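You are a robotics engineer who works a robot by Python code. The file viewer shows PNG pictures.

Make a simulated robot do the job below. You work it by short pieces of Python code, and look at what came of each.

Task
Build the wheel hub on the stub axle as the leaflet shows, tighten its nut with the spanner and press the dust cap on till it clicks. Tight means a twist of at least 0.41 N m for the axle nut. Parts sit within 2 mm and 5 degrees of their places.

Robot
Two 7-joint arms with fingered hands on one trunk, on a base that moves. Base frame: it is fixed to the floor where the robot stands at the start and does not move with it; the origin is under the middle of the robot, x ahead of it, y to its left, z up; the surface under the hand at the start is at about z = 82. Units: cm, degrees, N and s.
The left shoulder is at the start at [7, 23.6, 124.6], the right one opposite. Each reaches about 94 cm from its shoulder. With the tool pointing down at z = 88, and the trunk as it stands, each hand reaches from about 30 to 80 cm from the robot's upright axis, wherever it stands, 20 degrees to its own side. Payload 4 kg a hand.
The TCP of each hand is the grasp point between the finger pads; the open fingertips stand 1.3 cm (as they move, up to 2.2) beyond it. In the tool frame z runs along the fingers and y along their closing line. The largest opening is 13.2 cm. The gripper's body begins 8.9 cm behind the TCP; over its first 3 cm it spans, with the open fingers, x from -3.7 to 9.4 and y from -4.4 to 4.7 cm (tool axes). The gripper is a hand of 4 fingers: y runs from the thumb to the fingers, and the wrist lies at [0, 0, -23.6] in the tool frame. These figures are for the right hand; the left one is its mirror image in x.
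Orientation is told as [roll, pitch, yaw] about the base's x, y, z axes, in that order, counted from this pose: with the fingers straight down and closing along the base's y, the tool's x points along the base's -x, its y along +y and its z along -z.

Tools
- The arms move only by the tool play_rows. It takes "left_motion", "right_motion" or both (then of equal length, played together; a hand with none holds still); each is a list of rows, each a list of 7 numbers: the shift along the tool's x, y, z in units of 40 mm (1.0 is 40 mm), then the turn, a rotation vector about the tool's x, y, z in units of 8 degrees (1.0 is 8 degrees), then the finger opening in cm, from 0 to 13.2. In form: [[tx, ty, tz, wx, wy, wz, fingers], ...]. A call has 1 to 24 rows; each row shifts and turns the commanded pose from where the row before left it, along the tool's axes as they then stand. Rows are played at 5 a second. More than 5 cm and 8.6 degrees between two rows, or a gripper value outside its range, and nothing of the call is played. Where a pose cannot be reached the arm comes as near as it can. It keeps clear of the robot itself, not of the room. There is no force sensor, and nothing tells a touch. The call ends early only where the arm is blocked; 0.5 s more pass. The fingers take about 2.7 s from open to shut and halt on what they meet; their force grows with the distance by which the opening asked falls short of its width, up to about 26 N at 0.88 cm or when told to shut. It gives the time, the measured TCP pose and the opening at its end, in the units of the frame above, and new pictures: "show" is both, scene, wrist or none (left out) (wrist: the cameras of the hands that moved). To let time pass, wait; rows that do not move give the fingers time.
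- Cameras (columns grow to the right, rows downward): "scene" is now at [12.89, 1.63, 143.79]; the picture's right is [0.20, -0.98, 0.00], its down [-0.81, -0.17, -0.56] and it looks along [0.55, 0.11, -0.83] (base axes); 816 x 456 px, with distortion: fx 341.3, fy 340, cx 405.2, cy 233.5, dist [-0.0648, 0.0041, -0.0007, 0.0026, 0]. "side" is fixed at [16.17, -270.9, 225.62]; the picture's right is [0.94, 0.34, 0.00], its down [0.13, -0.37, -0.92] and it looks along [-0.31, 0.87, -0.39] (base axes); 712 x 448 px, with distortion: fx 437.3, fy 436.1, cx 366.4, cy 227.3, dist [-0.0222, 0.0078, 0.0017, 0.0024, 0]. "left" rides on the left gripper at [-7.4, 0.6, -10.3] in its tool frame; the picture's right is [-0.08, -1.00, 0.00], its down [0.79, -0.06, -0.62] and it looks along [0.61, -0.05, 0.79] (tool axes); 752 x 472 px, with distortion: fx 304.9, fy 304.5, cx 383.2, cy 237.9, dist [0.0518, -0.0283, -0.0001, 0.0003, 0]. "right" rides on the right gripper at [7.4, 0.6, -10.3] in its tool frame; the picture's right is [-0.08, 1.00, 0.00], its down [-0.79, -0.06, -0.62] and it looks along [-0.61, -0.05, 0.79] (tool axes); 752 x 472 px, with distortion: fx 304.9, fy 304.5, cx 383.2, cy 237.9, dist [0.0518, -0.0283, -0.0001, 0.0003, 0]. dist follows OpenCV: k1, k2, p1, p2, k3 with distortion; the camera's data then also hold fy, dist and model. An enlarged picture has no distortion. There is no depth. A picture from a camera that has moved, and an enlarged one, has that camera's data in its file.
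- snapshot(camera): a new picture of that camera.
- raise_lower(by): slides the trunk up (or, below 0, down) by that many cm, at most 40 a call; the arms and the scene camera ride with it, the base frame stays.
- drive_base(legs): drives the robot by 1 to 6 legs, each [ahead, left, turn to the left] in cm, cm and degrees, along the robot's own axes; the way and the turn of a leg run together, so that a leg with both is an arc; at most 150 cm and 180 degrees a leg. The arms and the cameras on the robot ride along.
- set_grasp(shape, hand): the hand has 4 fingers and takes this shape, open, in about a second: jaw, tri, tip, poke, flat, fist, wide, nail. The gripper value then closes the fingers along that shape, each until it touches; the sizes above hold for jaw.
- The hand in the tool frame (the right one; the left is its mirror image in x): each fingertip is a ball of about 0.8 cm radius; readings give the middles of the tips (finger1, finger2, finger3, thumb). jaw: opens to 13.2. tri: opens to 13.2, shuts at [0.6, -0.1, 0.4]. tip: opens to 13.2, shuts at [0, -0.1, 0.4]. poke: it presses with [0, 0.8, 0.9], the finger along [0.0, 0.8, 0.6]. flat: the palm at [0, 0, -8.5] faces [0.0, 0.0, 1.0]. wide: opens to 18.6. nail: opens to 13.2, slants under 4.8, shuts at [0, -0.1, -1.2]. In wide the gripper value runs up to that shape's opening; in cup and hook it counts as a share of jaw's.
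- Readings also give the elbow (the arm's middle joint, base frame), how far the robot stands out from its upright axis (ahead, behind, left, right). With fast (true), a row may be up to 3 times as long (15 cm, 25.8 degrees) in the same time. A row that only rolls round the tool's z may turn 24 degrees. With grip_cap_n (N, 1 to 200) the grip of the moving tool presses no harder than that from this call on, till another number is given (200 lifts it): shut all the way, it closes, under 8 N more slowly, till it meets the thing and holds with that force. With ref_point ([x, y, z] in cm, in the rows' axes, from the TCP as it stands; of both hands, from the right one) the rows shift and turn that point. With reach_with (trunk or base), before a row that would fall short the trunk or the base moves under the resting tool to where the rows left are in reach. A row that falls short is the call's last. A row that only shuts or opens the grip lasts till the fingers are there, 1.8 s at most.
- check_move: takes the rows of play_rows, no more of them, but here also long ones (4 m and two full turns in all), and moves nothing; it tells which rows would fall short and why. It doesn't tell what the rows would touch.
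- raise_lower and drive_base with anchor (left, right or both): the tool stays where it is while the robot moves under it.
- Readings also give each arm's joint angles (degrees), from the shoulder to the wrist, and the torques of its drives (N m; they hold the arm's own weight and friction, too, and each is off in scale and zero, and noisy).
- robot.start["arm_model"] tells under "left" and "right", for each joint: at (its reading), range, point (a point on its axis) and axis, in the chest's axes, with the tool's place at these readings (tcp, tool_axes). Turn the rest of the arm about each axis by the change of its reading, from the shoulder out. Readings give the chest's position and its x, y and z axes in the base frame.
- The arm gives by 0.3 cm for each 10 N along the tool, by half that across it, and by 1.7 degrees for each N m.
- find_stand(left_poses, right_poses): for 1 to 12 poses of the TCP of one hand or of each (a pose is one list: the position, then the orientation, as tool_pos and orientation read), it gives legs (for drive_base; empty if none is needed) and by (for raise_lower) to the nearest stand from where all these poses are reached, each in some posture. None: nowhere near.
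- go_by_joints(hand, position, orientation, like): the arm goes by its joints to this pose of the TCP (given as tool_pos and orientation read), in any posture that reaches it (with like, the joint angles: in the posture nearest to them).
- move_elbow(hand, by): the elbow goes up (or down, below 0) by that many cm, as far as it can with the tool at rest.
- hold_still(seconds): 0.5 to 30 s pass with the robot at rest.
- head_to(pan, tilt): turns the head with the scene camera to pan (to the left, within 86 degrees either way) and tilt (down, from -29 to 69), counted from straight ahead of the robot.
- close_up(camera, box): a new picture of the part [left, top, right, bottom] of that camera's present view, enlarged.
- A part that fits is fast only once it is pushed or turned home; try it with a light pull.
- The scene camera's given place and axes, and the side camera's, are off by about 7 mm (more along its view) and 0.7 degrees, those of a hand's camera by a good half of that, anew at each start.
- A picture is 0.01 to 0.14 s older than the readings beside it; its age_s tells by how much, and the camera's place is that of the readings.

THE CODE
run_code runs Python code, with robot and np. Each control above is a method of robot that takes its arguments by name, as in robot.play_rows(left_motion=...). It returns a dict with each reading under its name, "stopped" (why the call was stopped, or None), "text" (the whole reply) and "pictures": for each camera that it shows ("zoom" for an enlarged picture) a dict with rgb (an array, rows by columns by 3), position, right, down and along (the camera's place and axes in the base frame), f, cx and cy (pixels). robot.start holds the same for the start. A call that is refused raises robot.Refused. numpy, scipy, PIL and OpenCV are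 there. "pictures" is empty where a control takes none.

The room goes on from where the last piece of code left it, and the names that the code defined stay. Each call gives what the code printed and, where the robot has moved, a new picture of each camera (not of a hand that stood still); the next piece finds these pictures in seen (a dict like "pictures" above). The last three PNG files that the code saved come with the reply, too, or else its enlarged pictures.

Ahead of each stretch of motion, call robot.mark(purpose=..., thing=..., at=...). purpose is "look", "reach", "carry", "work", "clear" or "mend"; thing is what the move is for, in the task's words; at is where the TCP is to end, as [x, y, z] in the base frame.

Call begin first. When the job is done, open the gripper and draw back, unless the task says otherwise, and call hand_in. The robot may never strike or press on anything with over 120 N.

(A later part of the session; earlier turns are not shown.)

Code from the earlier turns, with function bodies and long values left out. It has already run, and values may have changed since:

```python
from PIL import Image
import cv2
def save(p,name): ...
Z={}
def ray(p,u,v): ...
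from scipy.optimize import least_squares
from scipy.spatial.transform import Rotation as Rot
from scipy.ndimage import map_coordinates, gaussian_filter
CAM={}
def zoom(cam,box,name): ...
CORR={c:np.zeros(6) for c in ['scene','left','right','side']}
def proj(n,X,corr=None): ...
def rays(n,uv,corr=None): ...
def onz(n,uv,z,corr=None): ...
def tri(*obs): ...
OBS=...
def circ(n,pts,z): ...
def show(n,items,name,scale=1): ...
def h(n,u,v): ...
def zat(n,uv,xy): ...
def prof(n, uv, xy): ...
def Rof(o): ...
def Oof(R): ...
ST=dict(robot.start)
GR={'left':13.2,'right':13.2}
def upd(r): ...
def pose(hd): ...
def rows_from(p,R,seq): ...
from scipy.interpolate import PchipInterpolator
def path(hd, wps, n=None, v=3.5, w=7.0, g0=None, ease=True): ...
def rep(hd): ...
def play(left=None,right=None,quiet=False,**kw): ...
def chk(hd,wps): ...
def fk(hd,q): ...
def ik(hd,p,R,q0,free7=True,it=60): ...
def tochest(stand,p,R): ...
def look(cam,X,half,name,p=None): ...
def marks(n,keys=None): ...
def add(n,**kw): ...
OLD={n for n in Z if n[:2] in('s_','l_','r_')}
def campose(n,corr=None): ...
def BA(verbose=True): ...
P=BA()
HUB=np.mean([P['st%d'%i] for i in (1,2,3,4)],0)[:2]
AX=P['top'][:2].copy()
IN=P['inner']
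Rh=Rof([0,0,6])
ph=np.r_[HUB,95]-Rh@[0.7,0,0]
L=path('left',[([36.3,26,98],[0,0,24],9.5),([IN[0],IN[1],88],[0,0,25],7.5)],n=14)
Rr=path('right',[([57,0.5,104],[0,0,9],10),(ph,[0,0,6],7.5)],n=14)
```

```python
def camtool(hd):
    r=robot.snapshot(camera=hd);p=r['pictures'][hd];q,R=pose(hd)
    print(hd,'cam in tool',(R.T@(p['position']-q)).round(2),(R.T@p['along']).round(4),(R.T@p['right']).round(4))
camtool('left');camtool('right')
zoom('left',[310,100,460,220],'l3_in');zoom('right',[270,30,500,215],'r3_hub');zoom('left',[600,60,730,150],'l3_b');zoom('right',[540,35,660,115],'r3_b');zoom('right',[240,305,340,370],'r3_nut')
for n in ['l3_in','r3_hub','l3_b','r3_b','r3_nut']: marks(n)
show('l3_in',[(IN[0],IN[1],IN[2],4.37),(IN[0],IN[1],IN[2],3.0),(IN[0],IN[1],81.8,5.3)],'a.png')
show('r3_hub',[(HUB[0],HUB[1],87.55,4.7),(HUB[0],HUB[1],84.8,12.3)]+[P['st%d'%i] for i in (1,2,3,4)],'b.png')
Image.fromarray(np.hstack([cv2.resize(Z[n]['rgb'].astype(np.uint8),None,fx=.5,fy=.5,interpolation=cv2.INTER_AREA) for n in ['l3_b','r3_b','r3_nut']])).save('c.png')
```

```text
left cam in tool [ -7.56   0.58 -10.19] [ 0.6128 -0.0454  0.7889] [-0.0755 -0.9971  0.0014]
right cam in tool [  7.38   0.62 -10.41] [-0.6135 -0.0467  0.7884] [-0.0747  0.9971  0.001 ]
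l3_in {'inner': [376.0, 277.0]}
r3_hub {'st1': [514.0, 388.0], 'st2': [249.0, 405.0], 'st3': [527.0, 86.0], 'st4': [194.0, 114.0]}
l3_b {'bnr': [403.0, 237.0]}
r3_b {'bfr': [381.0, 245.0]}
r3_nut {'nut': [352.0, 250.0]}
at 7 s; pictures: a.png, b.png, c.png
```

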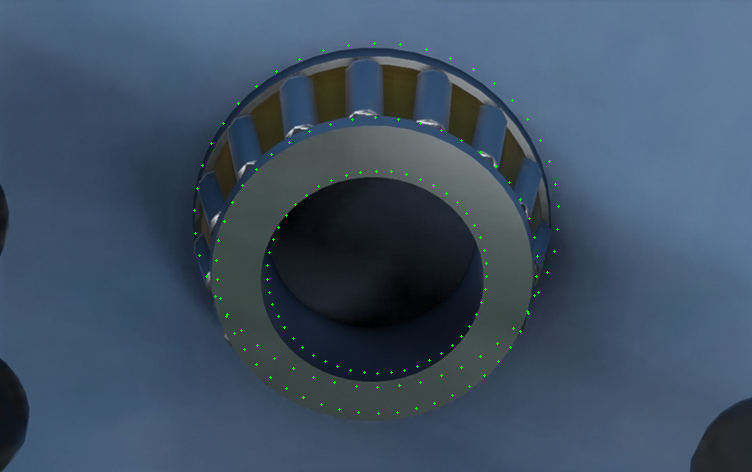

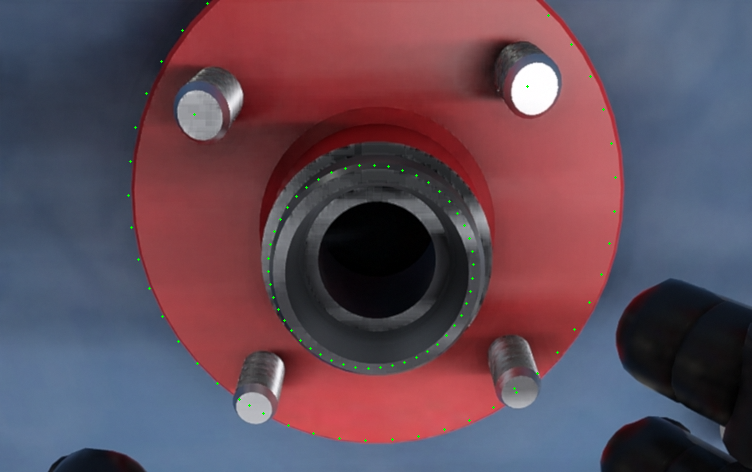

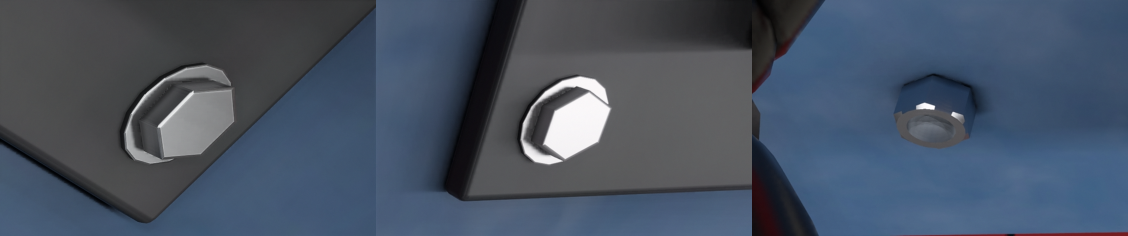

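```python
def ctr(n,pts,z):
    c,D=circ(n,pts,z);return tuple(proj(n,[c[0],c[1],z])),c,D
uv,c,D=ctr('l3_in',[(261,280),(484,280),(372,177),(372,381)],IN[2]);print(c,D)
add('l3_in',inner=uv);add('r3_hub',st1=(519,391),st2=(253,408),st3=(534,88),st4=(200,114))
add('l3_b',bnr=(395,244));add('r3_b',bfr=(406,250)) if False else None
add('r3_nut',nut=(356,257))
P=BA()
CT={}
for hd,s in (('left',-1),('right',1)):
    a=np.array([-s*0.6135,-0.0468,0.7883]);a/=np.linalg.norm(a);rt=np.array([-0.076,s*0.9971,0]);rt-=a*(a@rt);rt/=np.linalg.norm(rt)
    CT[hd]=(np.array([s*7.4,0.57,-10.3]),np.stack([rt,np.cross(a,rt),a],1))
def tool_of(p,hd):
    U,_,Vt=np.linalg.svd(np.stack([p['right'],p['down'],p['along']],1).astype(float));R=U@Vt@CT[hd][1].T
    return np.array(p['position'])-R@CT[hd][0],R
def cpose(hd):
    return tool_of(robot.snapshot(camera=hd)['pictures'][hd],hd)
for n,hd in [('l_axle','left'),('l2_axle','left'),('l3_in','left'),('r_hub','right'),('r2_nut','right'),('r3_hub','right')]:
    q,R=tool_of(Z[n],hd);print(n,q.round(2),Oof(R).round(2))
print(Z['s2_axle']['position'],Z['s2_axle']['along'],seen['scene']['position'],seen['scene']['along'])
```

```text
[35.28 20.83] 3.05
cost 27.136692919833415 n 200 maxres 1.7257234518033726
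scene [ 0.09  0.12  0.84 -0.43  0.31 -0.01]
left [ 0.21  0.01 -0.38 -0.27  0.23 -0.01]
right [-0.08 -0.01  0.   -0.42 -0.17  0.04]
side [ 0.03  0.04  0.41 -0.22  0.34  0.09]
old [ 0.02  0.12 -0.02 -0.06  0.01  0.  ]
{'st1': [58.34, 1.33, 87.11], 'st2': [59.07, -5.58, 87.1], 'st3': [51.44, 0.63, 87.11], 'st4': [52.16, -6.27, 87.11], 'outer': [60.82, 10.68, 83.31], 'cap': [68.92, -16.91, 85.6], 'nut': [82.92, -13.79, 83.19], 'washer': [34.32, 38.56, 83.53], 'inner': [35.51, 20.78, 83.5], 'top': [48.28, 16.84, 97.11], 'bnl': [44.06, 22.35, 83.44], 'bnr': [44.88, 10.82, 83.44], 'bfl': [51.66, 22.86, 83.44], 'bfr': [52.47, 11.35, 83.43]}
l_axle [ 42.22  24.35 116.31] [-0.02  0.15  0.11]
l2_axle [ 39.92  45.3  116.15] [-0.23  0.31 21.15]
l3_in [35.19 20.93 87.98] [ 0.18  0.45 24.78]
r_hub [ 53.14  -9.9  119.45] [-0.06 -0.   -0.04]
r2_nut [ 62.38  17.28 119.34] [-0.24  0.03 20.85]
r3_hub [56.04 -2.38 95.16] [-0.25  0.21  6.17]
[ 20.56  13.71 143.77] [ 0.4717  0.2988 -0.8296] [ 20.57  13.27 143.7 ] [ 0.4717  0.301  -0.8288]
at 7 s; pictures: none, as the robot has not moved
```

```python
pose=cpose
def path(hd,wps,n=None,v=3.5,w=7.0,g0=None,ease=True,start=None):
    p,R=start or pose(hd);o=Oof(R)
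    K=[np.r_[p,o,GR[hd] if g0 is None else g0]]
    for q,oo,g in wps: K.append(np.r_[q,oo,g].astype(float))
    K=np.array(K);K[0,5]+=360*np.round((K[1,5]-K[0,5])/360)
    d=np.diff(K,axis=0);L=np.maximum.reduce([np.linalg.norm(d[:,:3],axis=1)/v,np.linalg.norm(d[:,3:6],axis=1)/w,np.abs(d[:,6])/1.0,np.full(len(d),.3)])
    s=np.r_[0,np.cumsum(L)];F=PchipInterpolator(s,K)
    ss=np.linspace(0,s[-1],400);dd=np.diff(F(ss),axis=0)
    a=np.r_[0,np.cumsum(np.maximum.reduce([np.linalg.norm(dd[:,:3],axis=1)/v,np.linalg.norm(dd[:,3:6],axis=1)/w,np.abs(dd[:,6])/1.0])+1e-9)]
    if n is None: n=int(np.ceil(a[-1]))+(2 if ease and a[-1]>2 else 0)
    n=max(n,1);wt=np.ones(n)
    if ease and n>=4: wt[0]=.5;wt[-1]=.3;wt[-2]=.7
    t=np.cumsum(wt)/wt.sum()*a[-1]
    return rows_from(p,R,[(k[:3],Rof(k[3:6]),float(np.clip(k[6],0,13.2))) for k in F(np.interp(t,a,ss))])
def rep(hd):
    q,R=cpose(hd)
    print(hd,'cam-pose',q.round(2),Oof(R).round(2),'| read',ST[hd+'_tool_pos'],ST[hd+'_orientation'],'gap',ST[hd+'_finger_gap'],'\n  tips',ST[hd+'_fingertips'],'\n  q',ST[hd+'_joint angles'],'tq',ST[hd+'_joint torques'])
def grip(g): return [[0,0,0,0,0,0,float(g)]]
IN=P['inner'];HUB=np.mean([P['st%d'%i] for i in (1,2,3,4)],0)[:2];AX=P['top'][:2].copy()
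tg=np.r_[IN[:2],83.45]+Rof([0,0,25])@[0,.1,0]
robot.mark(purpose='reach',thing='inner bearing',at=tg.tolist())
play(left=path('left',[(tg,[0,0,25],6.6)],v=1.5))
play(left=grip(0),grip_cap_n=12)
zoom('left',[270,140,500,340],'l4')
```

```text
t 8.5 chest [9.45, 7.4, 124.34] rows 6
left cam-pose [35.74 20.9  83.53] [-0.11 -0.04 25.34] | read [35.51, 20.7, 83.62] [-0.2, -0.1, 25.2] gap 6.61 
  tips [[-2.37, 4.23, 0.46], [-0.04, 4.24, 0.49], [2.24, 4.18, 0.52], [0.04, -4.13, 0.44]] 
  q [106.5, 1.6, -126.0, 130.4, -52.0, -8.6, -55.2] tq [14.97, 1.41, 6.82, 0.93, 0.0, -0.13, -0.05]
t 10.2 chest [9.44, 7.41, 124.34] rows 1
left cam-pose [35.7  20.94 83.56] [-1.100e-01 -2.000e-02  2.532e+01] | read [35.46, 20.73, 83.65] [-0.2, -0.1, 25.2] gap 3.77 
  tips [[-2.32, 2.07, 0.47], [0.02, 3.24, 0.62], [2.27, 2.42, 0.57], [-0.02, -3.12, 0.35]] 
  q [106.6, 1.6, -126.0, 130.5, -52.0, -8.6, -55.1] tq [15.41, 2.26, 6.98, 0.26, 0.11, 0.01, -0.06]
at 10 s; pictures: scene, left, side, l4.png
```

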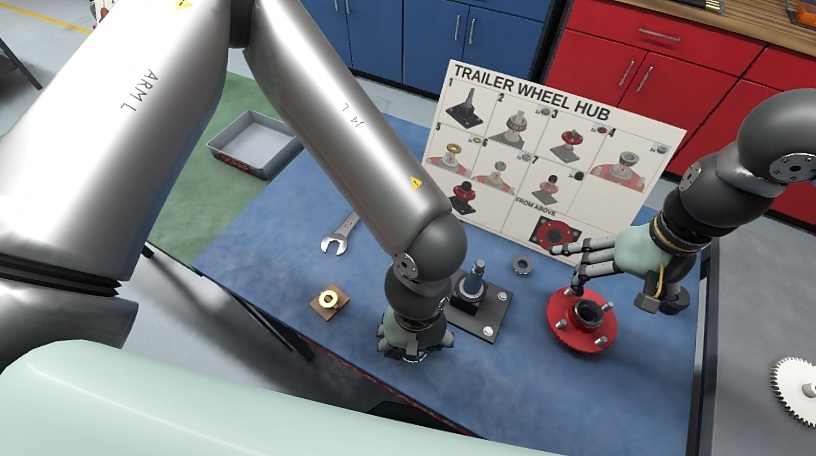

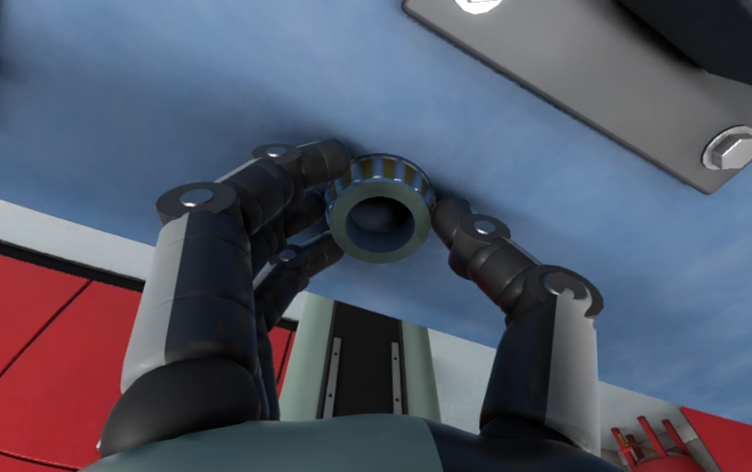

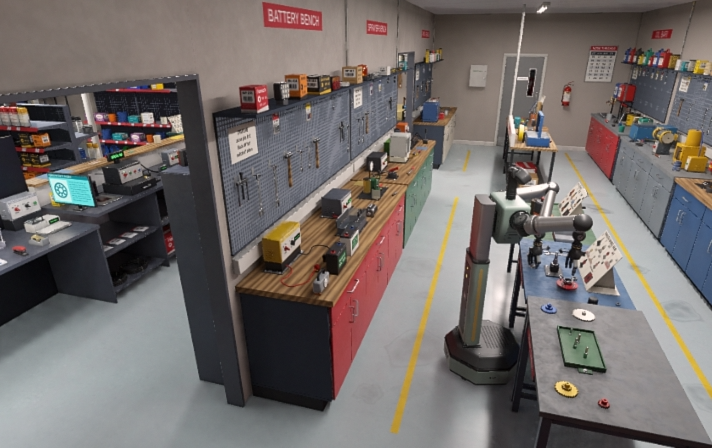

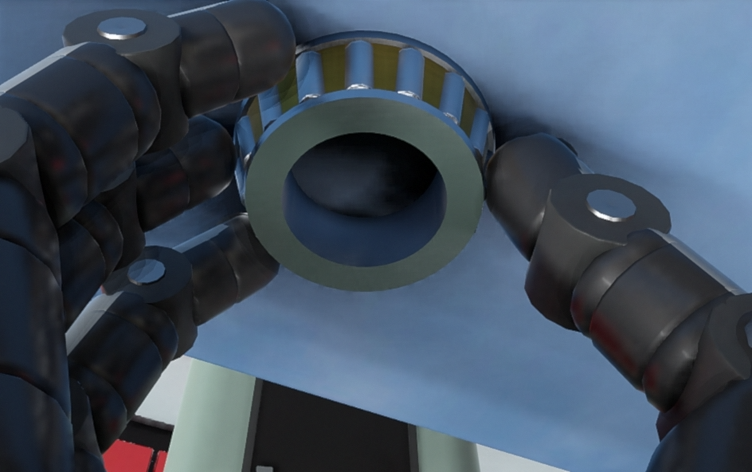

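```python
Rl=Rof([0,0,25]);tg=np.r_[AX,99.6]-Rl@[.14,.06,0]
robot.mark(purpose='carry',thing='inner bearing onto the stub axle',at=[tg[0],tg[1],89.95])
play(left=path('left',[([35.7,20.9,88],[0,0,25],0),([39,19.8,98],[0,0,25],0),([44.5,18,100.4],[0,0,25],0),(tg,[0,0,25],0)],v=3))
zoom('left',[290,130,480,290],'l5');look('scene',[48,17,96],6,'s5');look('side',[48,17,95],9,'side6')
```

```text
t 12.9 chest [9.49, 7.42, 124.56] rows 11
left cam-pose [48.2  16.68 99.69] [-1.300e-01 -2.000e-02  2.529e+01] | read [47.97, 16.85, 99.75] [-0.2, 0.0, 25.2] gap 0.02 
  tips [[-2.29, 0.41, 0.48], [-0.03, 0.83, 0.5], [2.32, 0.44, 0.54], [-0.06, -0.89, 0.36]] 
  q [124.1, 1.2, -112.3, 112.0, -57.4, 23.7, -64.7] tq [16.29, 4.68, 8.22, -3.15, 0.08, -0.11, 0.0]
at 13 s; pictures: scene, left, side, l5.png, s5.png, side6.png
```

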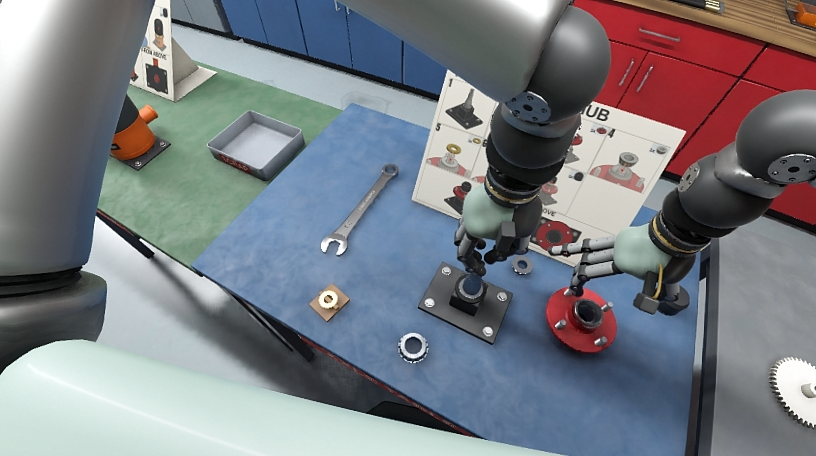

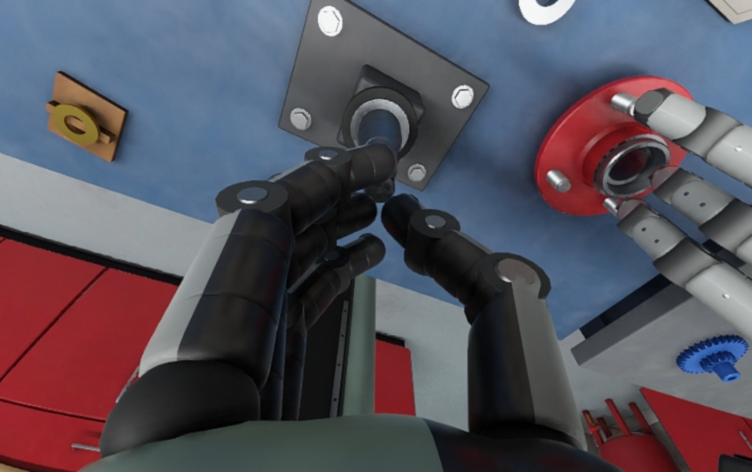

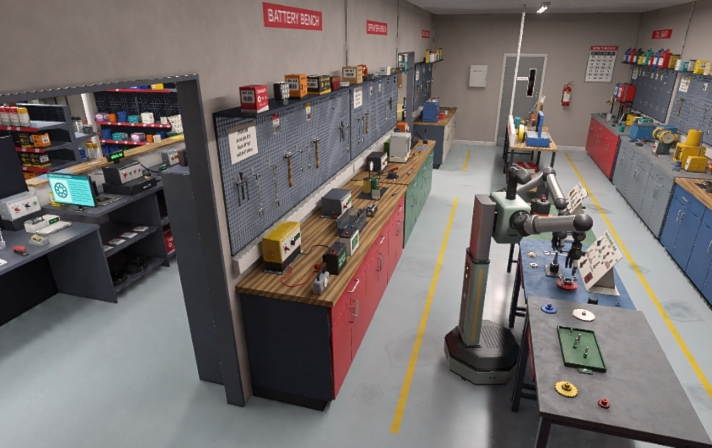

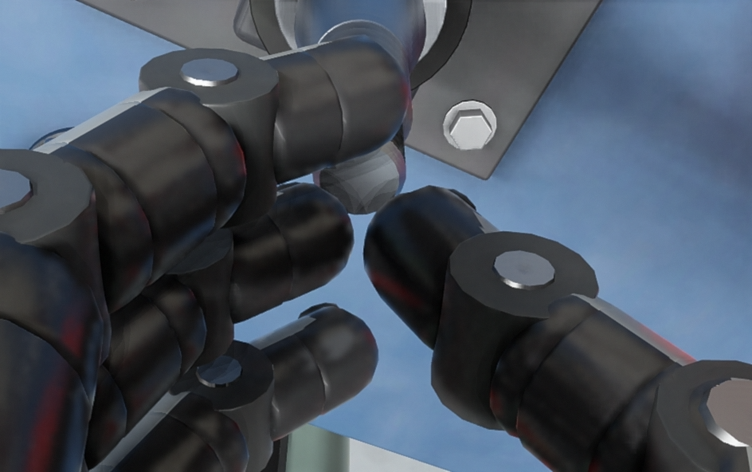

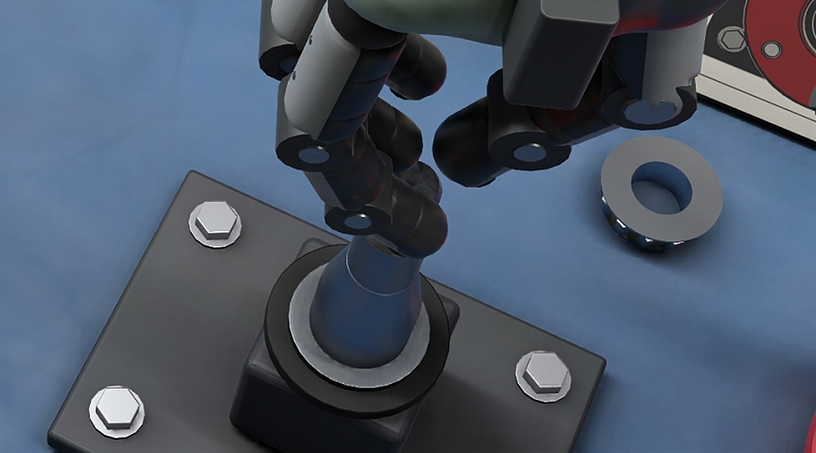

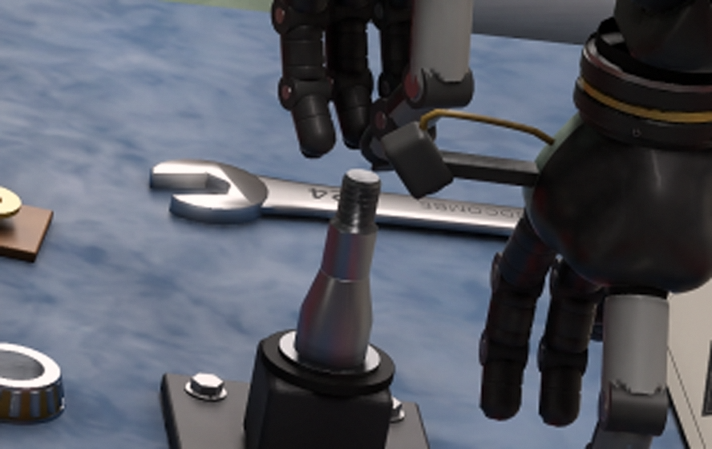

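```python
look('scene',[35.5,20.8,83],4.5,'s6');look('side',[36.5,20.8,83],4,'side7')
show('s6',[(IN[0],IN[1],IN[2],4.37),(IN[0],IN[1],IN[2],3.0)],'s6.png')
show('l4',[(IN[0],IN[1],IN[2],4.37),(IN[0],IN[1],IN[2],3.0),(IN[0],IN[1],81.97,5.3)],'a.png')
print(Z['side7']['f'])
```

```text
6580.6
at 13 s; pictures: side7.png, s6.png, a.png
```

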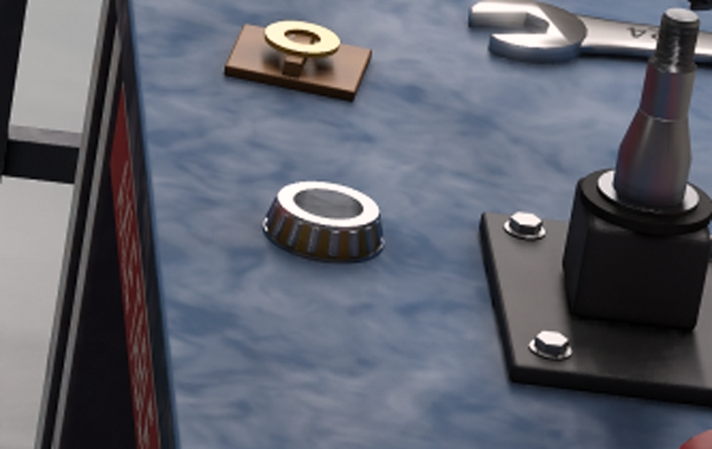

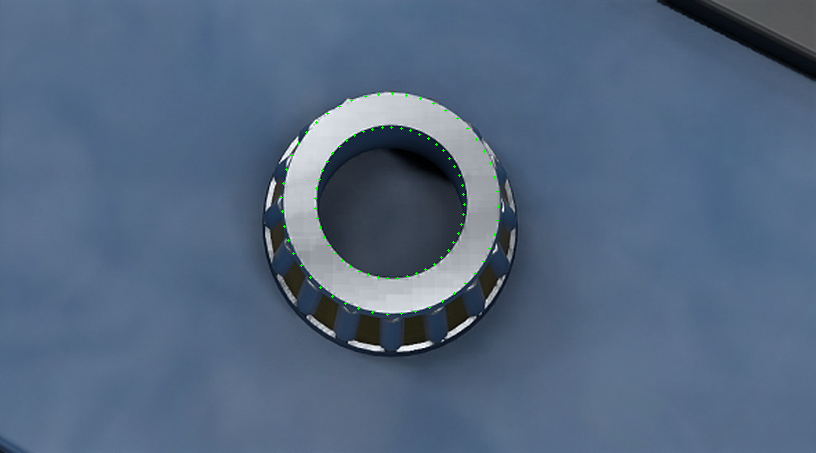

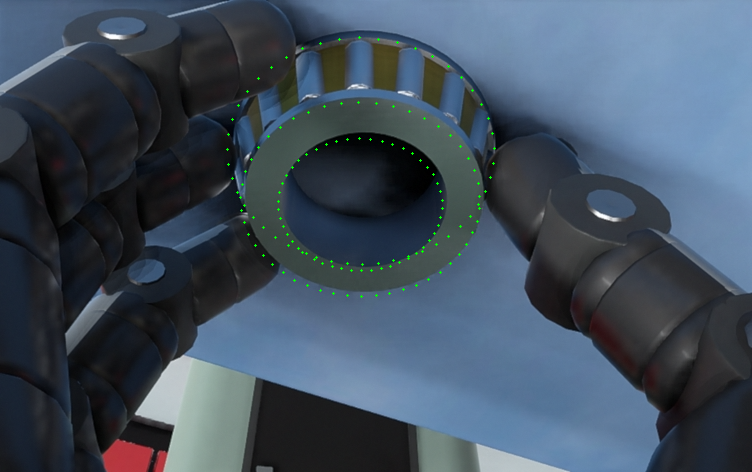

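```python
tg=np.r_[IN[:2],83.25]+Rof([0,0,25])@[0,.1,0]
robot.mark(purpose='mend',thing='inner bearing (slipped out at the first lift)',at=tg.tolist())
play(left=path('left',[([44,18.2,100],[0,0,25],2),([37.5,20.2,96],[0,0,25],5),([tg[0],tg[1],88],[0,0,25],7),(tg,[0,0,25],6.8)],v=3))
play(left=grip(0)+grip(0)*2,grip_cap_n=200)
zoom('left',[270,140,500,340],'l6')
```

```text
t 15.8 chest [9.44, 7.43, 124.49] rows 12
left cam-pose [35.74 20.94 83.44] [ 0.15 -0.26 24.76] | read [35.57, 20.75, 83.48] [0.2, -0.4, 24.7] gap 6.02 
  tips [[-2.31, 3.78, 0.48], [-0.02, 3.99, 0.52], [2.36, 3.68, 0.49], [0.01, -4.08, 0.48]] 
  q [106.8, 0.7, -126.6, 130.2, -51.6, -8.7, -55.2] tq [14.01, 1.12, 6.19, 0.41, -0.23, 0.05, -0.05]
t 18.0 chest [9.43, 7.46, 124.49] rows 3
left cam-pose [35.69 20.87 83.45] [ 0.14 -0.23 24.77] | read [35.57, 20.88, 83.44] [0.2, -0.4, 24.7] gap 3.98 
  tips [[-2.3, 1.59, 0.5], [-0.07, 3.15, 0.46], [2.36, 2.42, 0.58], [0.01, -3.31, 0.41]] 
  q [106.8, 0.8, -126.7, 130.3, -51.6, -8.8, -55.2] tq [14.31, 0.93, 6.7, -0.03, 0.09, -0.18, -0.05]
at 18 s; pictures: scene, left, side, l6.png
```

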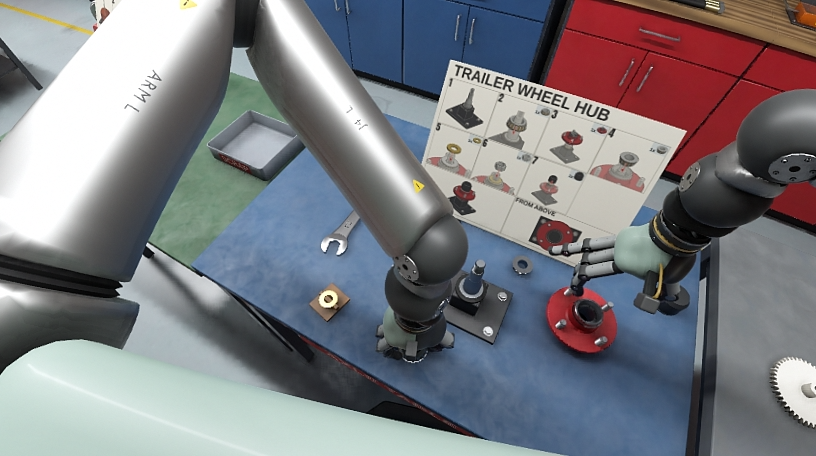

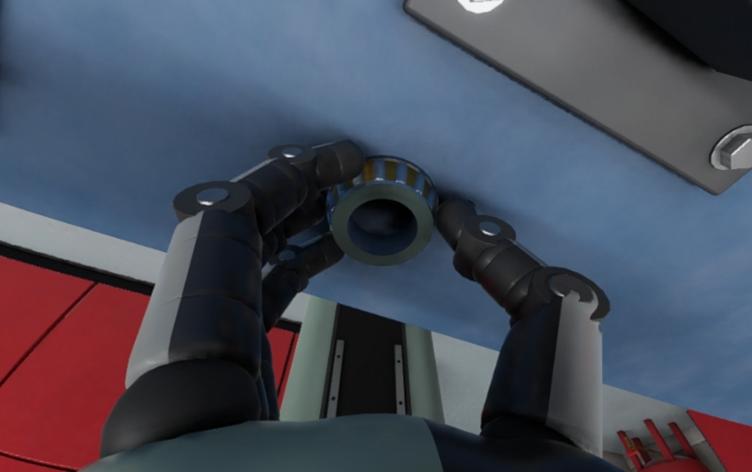

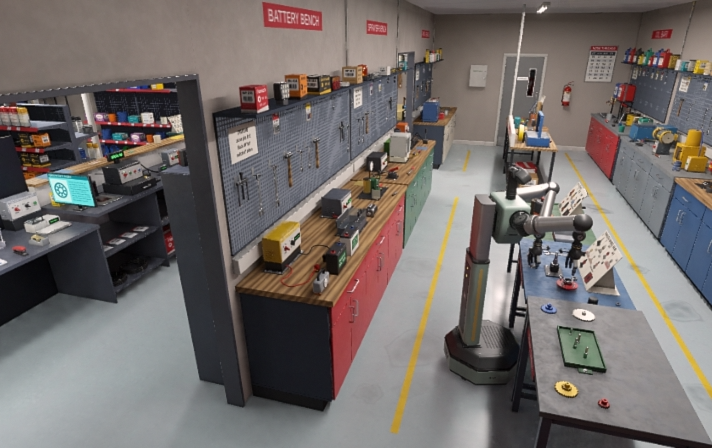

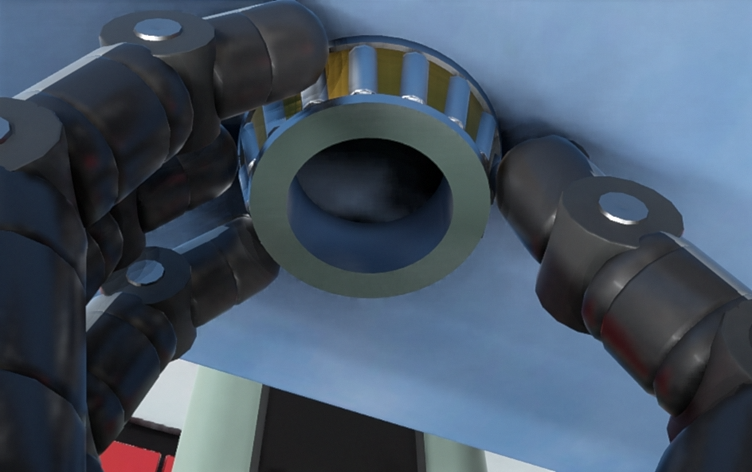

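```python
robot.mark(purpose='carry',thing='inner bearing onto the stub axle',at=[48.2,16.8,90.1])
play(left=[[0,0,-d/4,0,0,0,0] for d in (.15,.25,.3,.35,.35)])
zoom('left',[270,140,500,340],'l7');look('side',[36.5,20.8,84],5,'side8');
```

```text
t 19.5 chest [9.45, 7.45, 124.5] rows 5
left cam-pose [35.81 20.95 84.85] [ 0.22 -0.27 24.87] | read [35.66, 20.79, 84.81] [0.2, -0.4, 24.7] gap 2.56 
  tips [[-2.26, -0.11, 0.05], [-0.02, 2.41, 0.38], [2.25, 1.9, 0.46], [-0.02, -1.91, 0.07]] 
  q [108.7, 1.6, -125.1, 131.5, -52.2, -7.0, -54.5] tq [14.68, 1.29, 6.2, 0.66, -0.29, 0.04, -0.07]
at 20 s; pictures: scene, left, side, l7.png, side8.png
```

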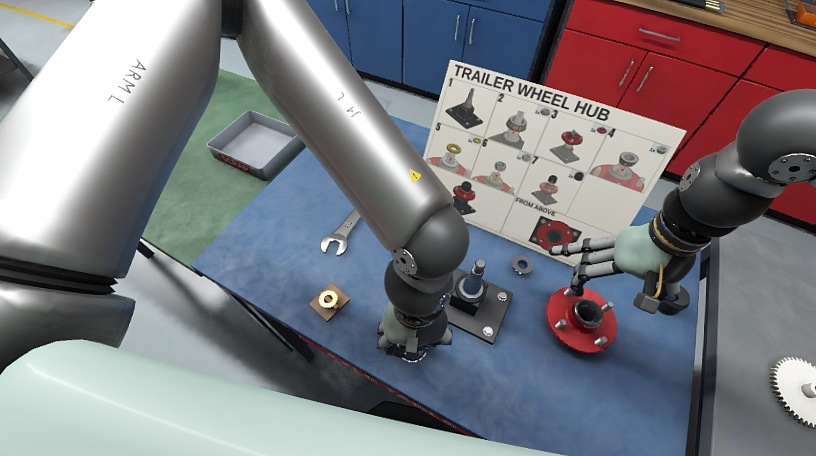

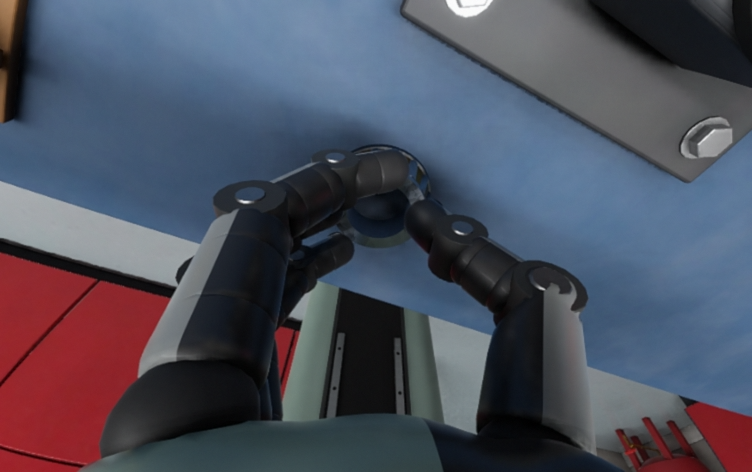

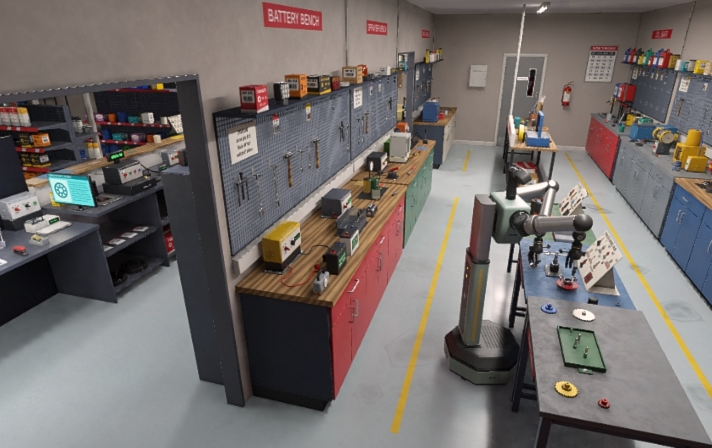

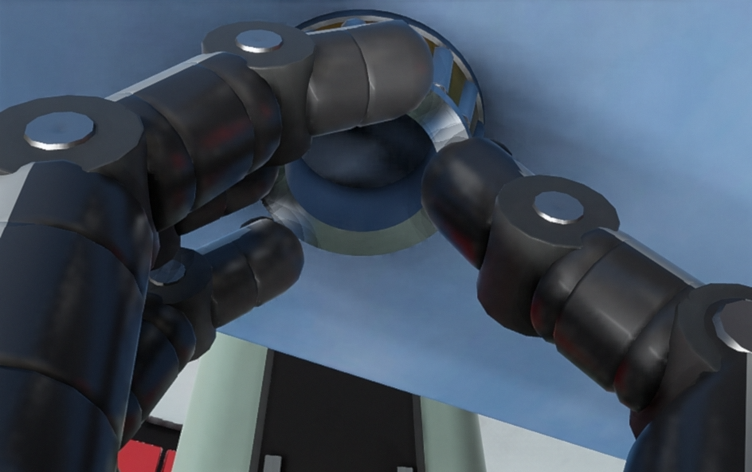

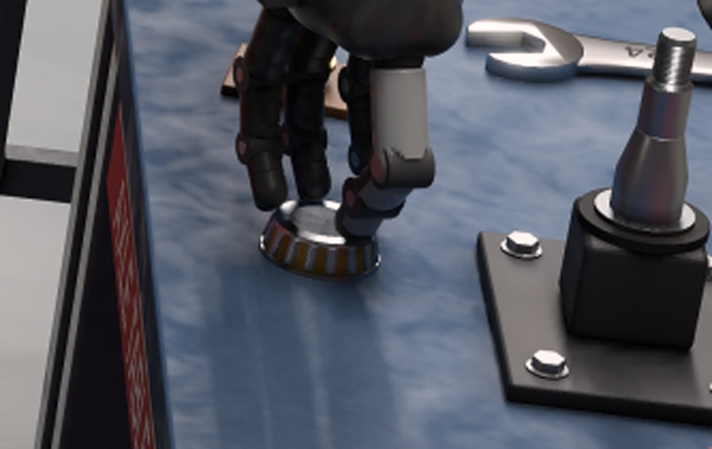

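```python
robot.mark(purpose='mend',thing='inner bearing (regrip with the nails)',at=[35.6,20.9,84.9])
upd(robot.set_grasp(shape='nail',hand='left'));GR['left']=13.2;rep('left')
play(left=grip(6.2))
zoom('left',[230,130,530,330],'l8');look('side',[35.5,20.8,85],6,'side9');look('scene',[35.5,20.8,84],7,'s8');
```

```text
left cam-pose [35.88 21.04 84.58] [ 0.19 -0.21 24.81] | read [35.66, 21.02, 84.76] [0.2, -0.3, 24.7] gap 13.13 
  tips [[-2.31, 9.43, -0.54], [-0.06, 6.97, 0.71], [2.27, 9.39, -0.43], [-0.03, -6.96, 0.58]] 
  q [108.5, 1.6, -125.2, 131.4, -52.2, -7.2, -54.6] tq [14.92, 1.03, 7.2, 1.0, -0.08, 0.05, -0.01]
t 22.5 chest [9.44, 7.37, 124.67] rows 1
left cam-pose [35.86 21.01 84.66] [ 0.1  -0.34 24.81] | read [35.63, 20.8, 84.77] [0.2, -0.4, 24.7] gap 6.26 
  tips [[-2.28, 10.03, -0.93], [-0.03, 3.28, -0.17], [2.31, 10.13, -1.1], [-0.01, -3.87, -0.13]] 
  q [108.6, 1.6, -125.1, 131.5, -52.2, -7.2, -54.5] tq [14.53, 1.65, 6.97, 0.47, -0.02, -0.01, -0.05]
at 23 s; pictures: scene, left, side, l8.png, side9.png, s8.png
```

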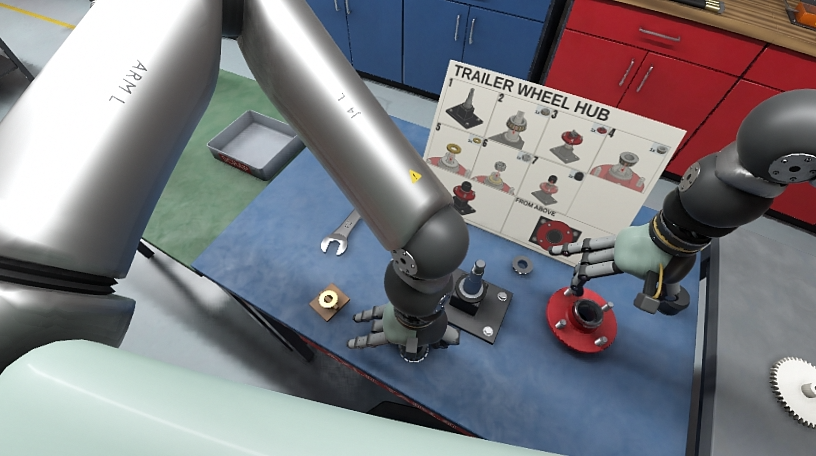

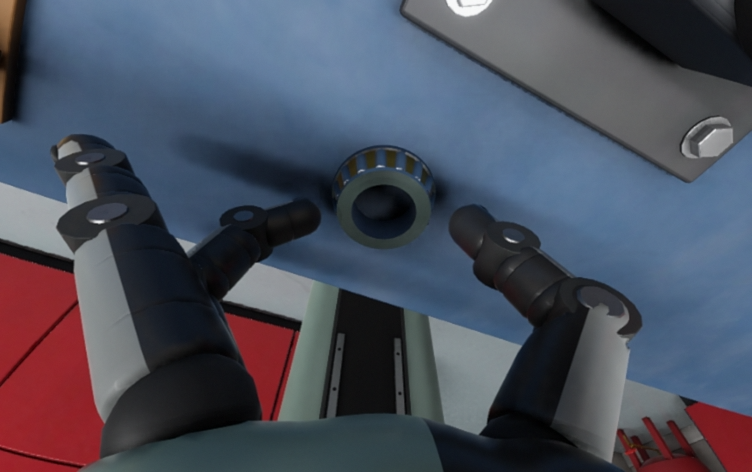

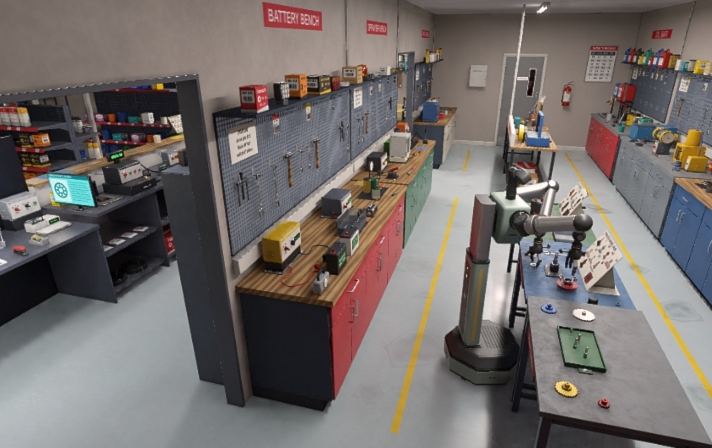

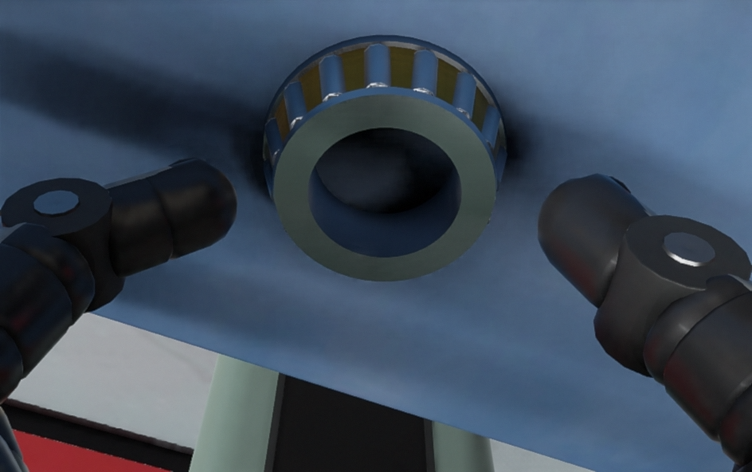

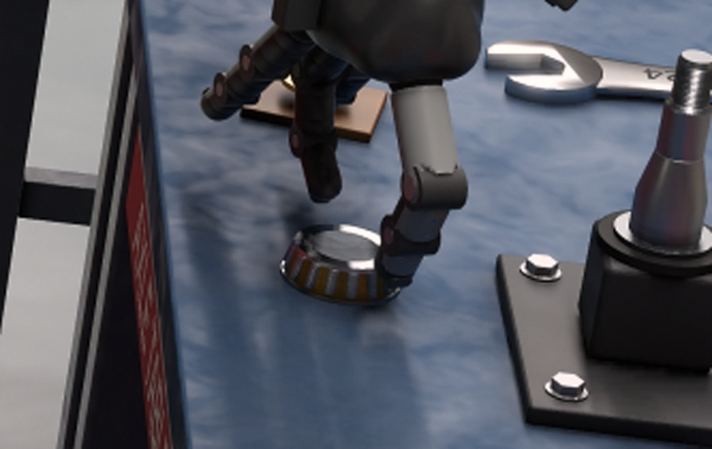

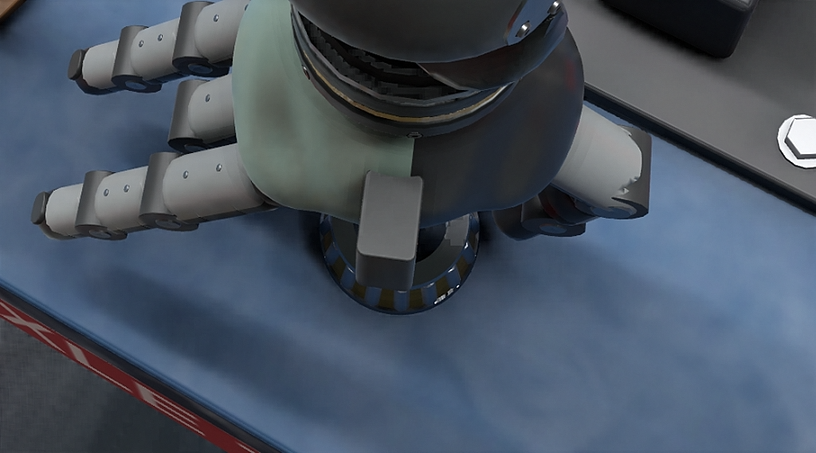

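```python
zoom('left',[205,175,335,255],'l9a');zoom('left',[430,180,560,270],'l9b')
def tool_rays(n,uv):
    hd=CAM[n];q,R=tool_of(Z[n],hd);o,d=rays(n,uv);return R.T@(o-q),d@R
def on_tool(n,uv,axis,val):
    o,d=tool_rays(n,uv);return (o+d*((val-o[axis])/d[:,axis])[:,None]).round(2)
print('DIP pin',on_tool('l8',[(56,202)],0,-1.0),'nail tip',on_tool('l8',[(197,158)],0,-.5),on_tool('l8',[(197,158)],0,0))
print('thumb pin',on_tool('l8',[(686,248)],0,-1.1),'nail',on_tool('l8',[(612,177)],0,-.5))
q,R=tool_of(Z['l8'],'left')
for t in ST['left_fingertips']: print(proj('l8',q+R@t).round())
print(ctr('l8',[(310,195),(461,195),(386,128),(386,257)],83.5)[1:],ctr('l8',[(274,190),(497,190),(386,95),(386,281)],83.5)[1:],ctr('l8',[(263,150),(507,150),(386,36),(300,68),(470,68)],82.1)[1:])
```

```text
DIP pin [[-1.    4.9  -1.33]] nail tip [[-0.5   3.26  1.04]] [[0.   3.46 1.86]]
thumb pin [[-1.1  -4.93 -1.66]] nail [[-0.5  -4.68  1.35]]
[-314.   90.]
[184. 216.]
[-196.  327.]
[581. 240.]
(array([35.85, 20.66]), 2.97) (array([35.85, 20.66]), 4.31) (array([35.95, 20.73]), 5.09)
at 23 s; pictures: l9a.png, l9b.png
```

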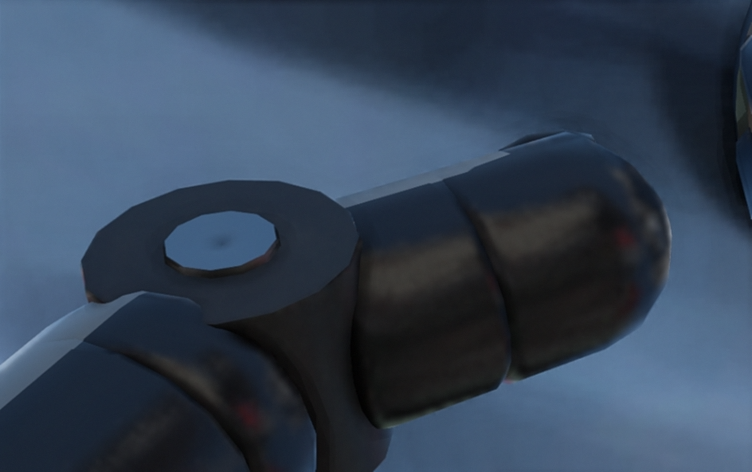

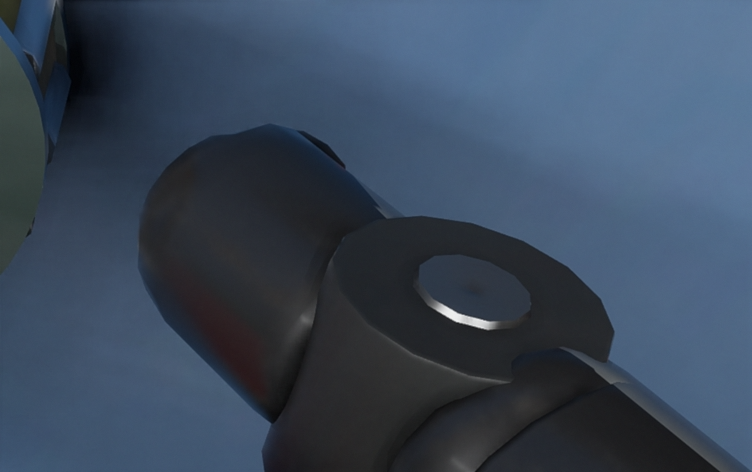

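```python
zoom('left',[250,230,520,380],'l10');look('scene',[31,21,82],9,'s10')
def edgeline(n,p0,p1,z,hw=10,N=25):
    im=gaussian_filter(Z[n]['rgb'].astype(float),(1,1,0));p0=np.array(p0,float);p1=np.array(p1,float);t=(p1-p0)/np.linalg.norm(p1-p0);nn=np.array([-t[1],t[0]]);out=[]
    s=np.arange(-hw,hw+.01,.25)
    for a in np.linspace(0,1,N):
        c=p0+a*(p1-p0);pts=c+s[:,None]*nn
        v=np.stack([map_coordinates(im[...,k],[pts[:,1],pts[:,0]],order=1,mode='nearest') for k in range(3)],1)
        g=np.linalg.norm(np.gradient(v,axis=0),axis=1);out.append(pts[g.argmax()])
    return onz(n,out,z)
E=edgeline('l8',(110,322),(520,449),81.97);k=np.polyfit(E[:,1],E[:,0],1);print('edge left cam',k,np.polyval(k,20.5))
show('s10',[(IN[0],IN[1],82.1,5.18)]+[(np.polyval(k,y),y,81.97) for y in np.arange(8,36,1.)],'s10.png')
for th in (13,):
    chk('left',[([35.5,20.8,85.5],[0,0,60],8),([35.5,20.8,83.8],[0,0,94],8),([29.2,20.3,83.8],[0,0,94],8),([29.0,20.3,83.0],[-th,0,94],8),([31,20.3,90],[-th,0,94],8),([38,20.3,100],[-th,0,94],8),([48,16.9,100],[-th,0,94],8),([48,16.9,89.8],[-th,0,94],8)])
def stand_now():
    c=ST['chest position'];a=ST['chest axes'][0];th=np.degrees(np.arctan2(a[1],a[0]))
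    return (c[0]-.4*a[0],c[1]-.4*a[1],th,c[2]-124.65)
print(ik('left',*tochest(stand_now(),[29,20.3,83],Rof([-13,0,94])),np.array(ST['left_joint angles'])))
```

```text
edge left cam [-0.06752662 30.03376136] 28.64946562654753
left hand would fall short: row 5, 6 (row 5: joint 4, 5 at its end (1 is at the shoulder); short by 7.0 cm and 2.0 degrees; another posture of the arm reaches the last pose; with reach_with the robot looks for a place from which the rows are in reach)
left fingertips at the last pose, as now bent (base frame): [[37.6, 18.4, 88.4], [44.4, 16.6, 89.2], [37.8, 13.8, 88.6], [51.5, 17.0, 90.8]]
(array([  87.26668746,   -4.50799576, -120.18155832,  142.        ,
        -82.        ,  -34.42379852,   41.20057998]), np.float64(0.7133913721381465))
at 23 s; pictures: scene, side, l10.png, s10.png
```

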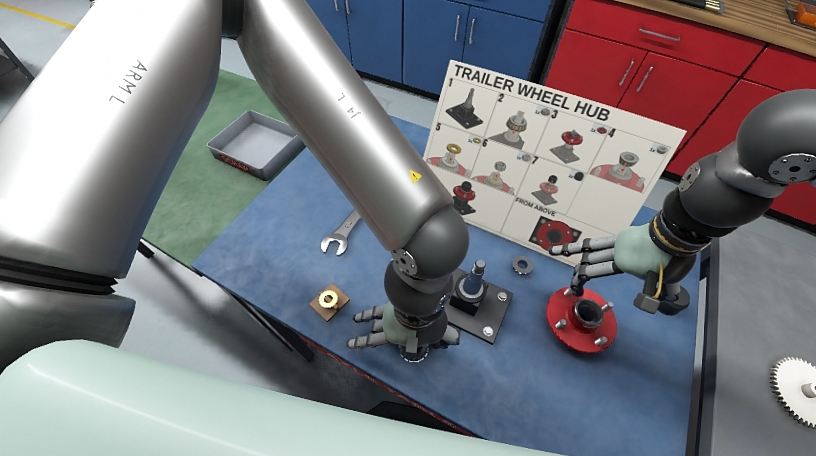

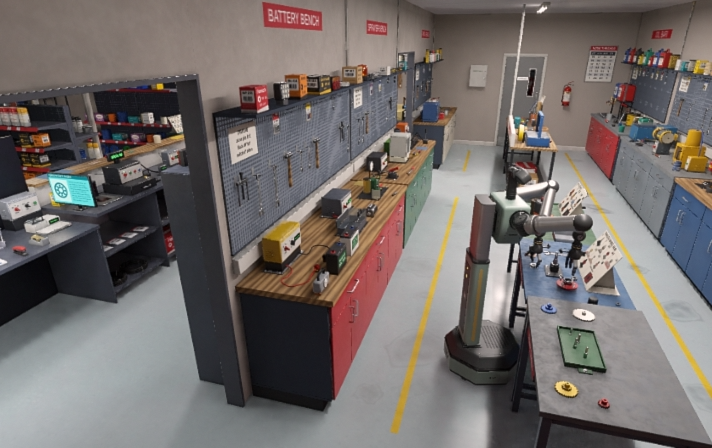

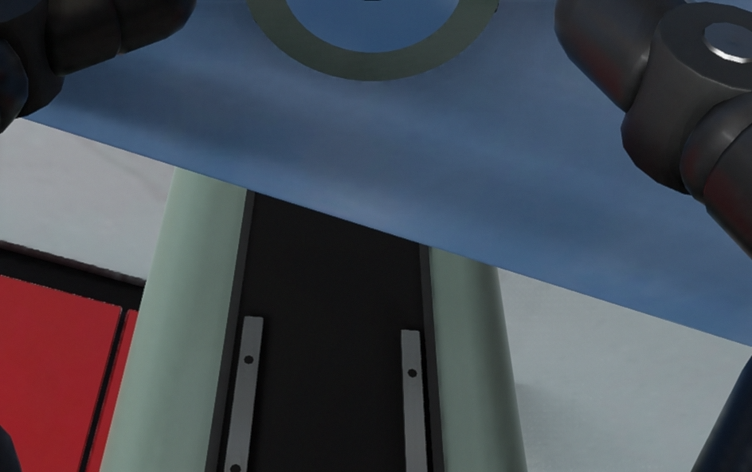

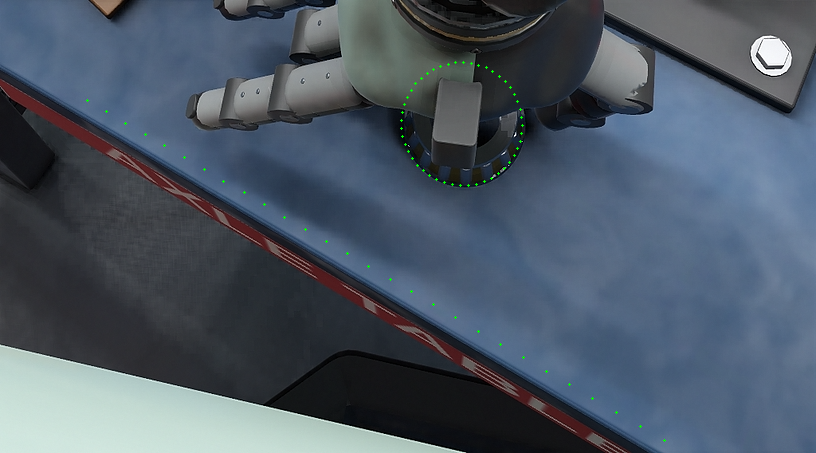

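```python
E=edgeline('s10',(100,132),(620,427),81.97,hw=5);k=np.polyfit(E[:,1],E[:,0],1);print('edge scene',k,np.polyval(k,20.5),np.abs(np.polyval(k,E[:,1])-E[:,0]).max())
EK=k
zoom('scene',[340,370,420,415],'s11')
for y in (20.3,17,15,13):
    for p in ([29.3,y,83],[30.5,y,86],[34,y+1,92],[40,17,99]):
        q,e=ik('left',*tochest(stand_now(),p,Rof([-13,0,94])),np.array(ST['left_joint angles']));print(p,q.round(),round(e,2))
th=13
r=chk('left',[([35.5,20.8,85.5],[0,0,60],8),([35.5,20.8,83.8],[0,0,94],8),([29.7,15,83.8],[0,0,94],8),([29.4,15,83.0],[-th,0,94],8),([29.9,15,85.0],[-th,0,94],8),([33,15.5,91],[-th,0,94],8),([40,16,99],[-th,0,94],8),([48,16.9,100],[-th,0,94],8),([48,16.9,89.8],[-th,0,94],8)])
```

```text
edge scene [-0.06946914 29.4501326 ] 28.026015176481952 0.04568704787613598
[29.3, 20.3, 83] [  87.   -4. -120.  142.  -82.  -34.   41.] 0.55
[30.5, 20.3, 86] [  91.   -2. -114.  142.  -82.  -27.   37.] 1.52
[34, 21.3, 92] [  99.    6. -103.  142.  -82.  -13.   28.] 2.01
[40, 17, 99] [ 124.    3. -105.  136.  -62.    3.   26.] 0.0
[29.3, 17, 83] [ 101.  -19. -125.  141.  -65.  -30.   47.] 0.0
[30.5, 17, 86] [  93.   -9. -113.  142.  -82.  -26.   45.] 0.12
[34, 18, 92] [ 100.   -0. -102.  142.  -82.  -13.   35.] 0.76
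[40, 17, 99] [ 124.    3. -105.  136.  -62.    3.   26.] 0.0
[29.3, 15, 83] [  99.  -21. -122.  138.  -68.  -28.   48.] 0.0
[30.5, 15, 86] [ 107.  -19. -118.  140.  -65.  -22.   47.] 0.0
[34, 16, 92] [ 112.   -7. -107.  142.  -69.  -12.   39.] 0.01
[40, 17, 99] [ 124.    3. -105.  136.  -62.    3.   26.] 0.0
[29.3, 13, 83] [  94.  -21. -119.  136.  -75.  -27.   49.] 0.0
[30.5, 13, 86] [ 105.  -21. -115.  138.  -68.  -21.   48.] 0.0
[34, 14, 92] [ 116.  -12. -108.  140.  -64.  -10.   41.] 0.0
[40, 17, 99] [ 124.    3. -105.  136.  -62.    3.   26.] 0.0
left hand would fall short: row 4, 5, 6 (row 4: the arm would meet the robot's body; short by 0.4 cm and 6.0 degrees; another posture of the arm reaches the last pose; with reach_with the robot looks for a place from which the rows are in reach)
left fingertips at the last pose, as now bent (base frame): [[37.6, 18.4, 88.4], [44.4, 16.6, 89.2], [37.8, 13.8, 88.6], [51.5, 17.0, 90.8]]
at 23 s; pictures: scene, side, s11.png
```

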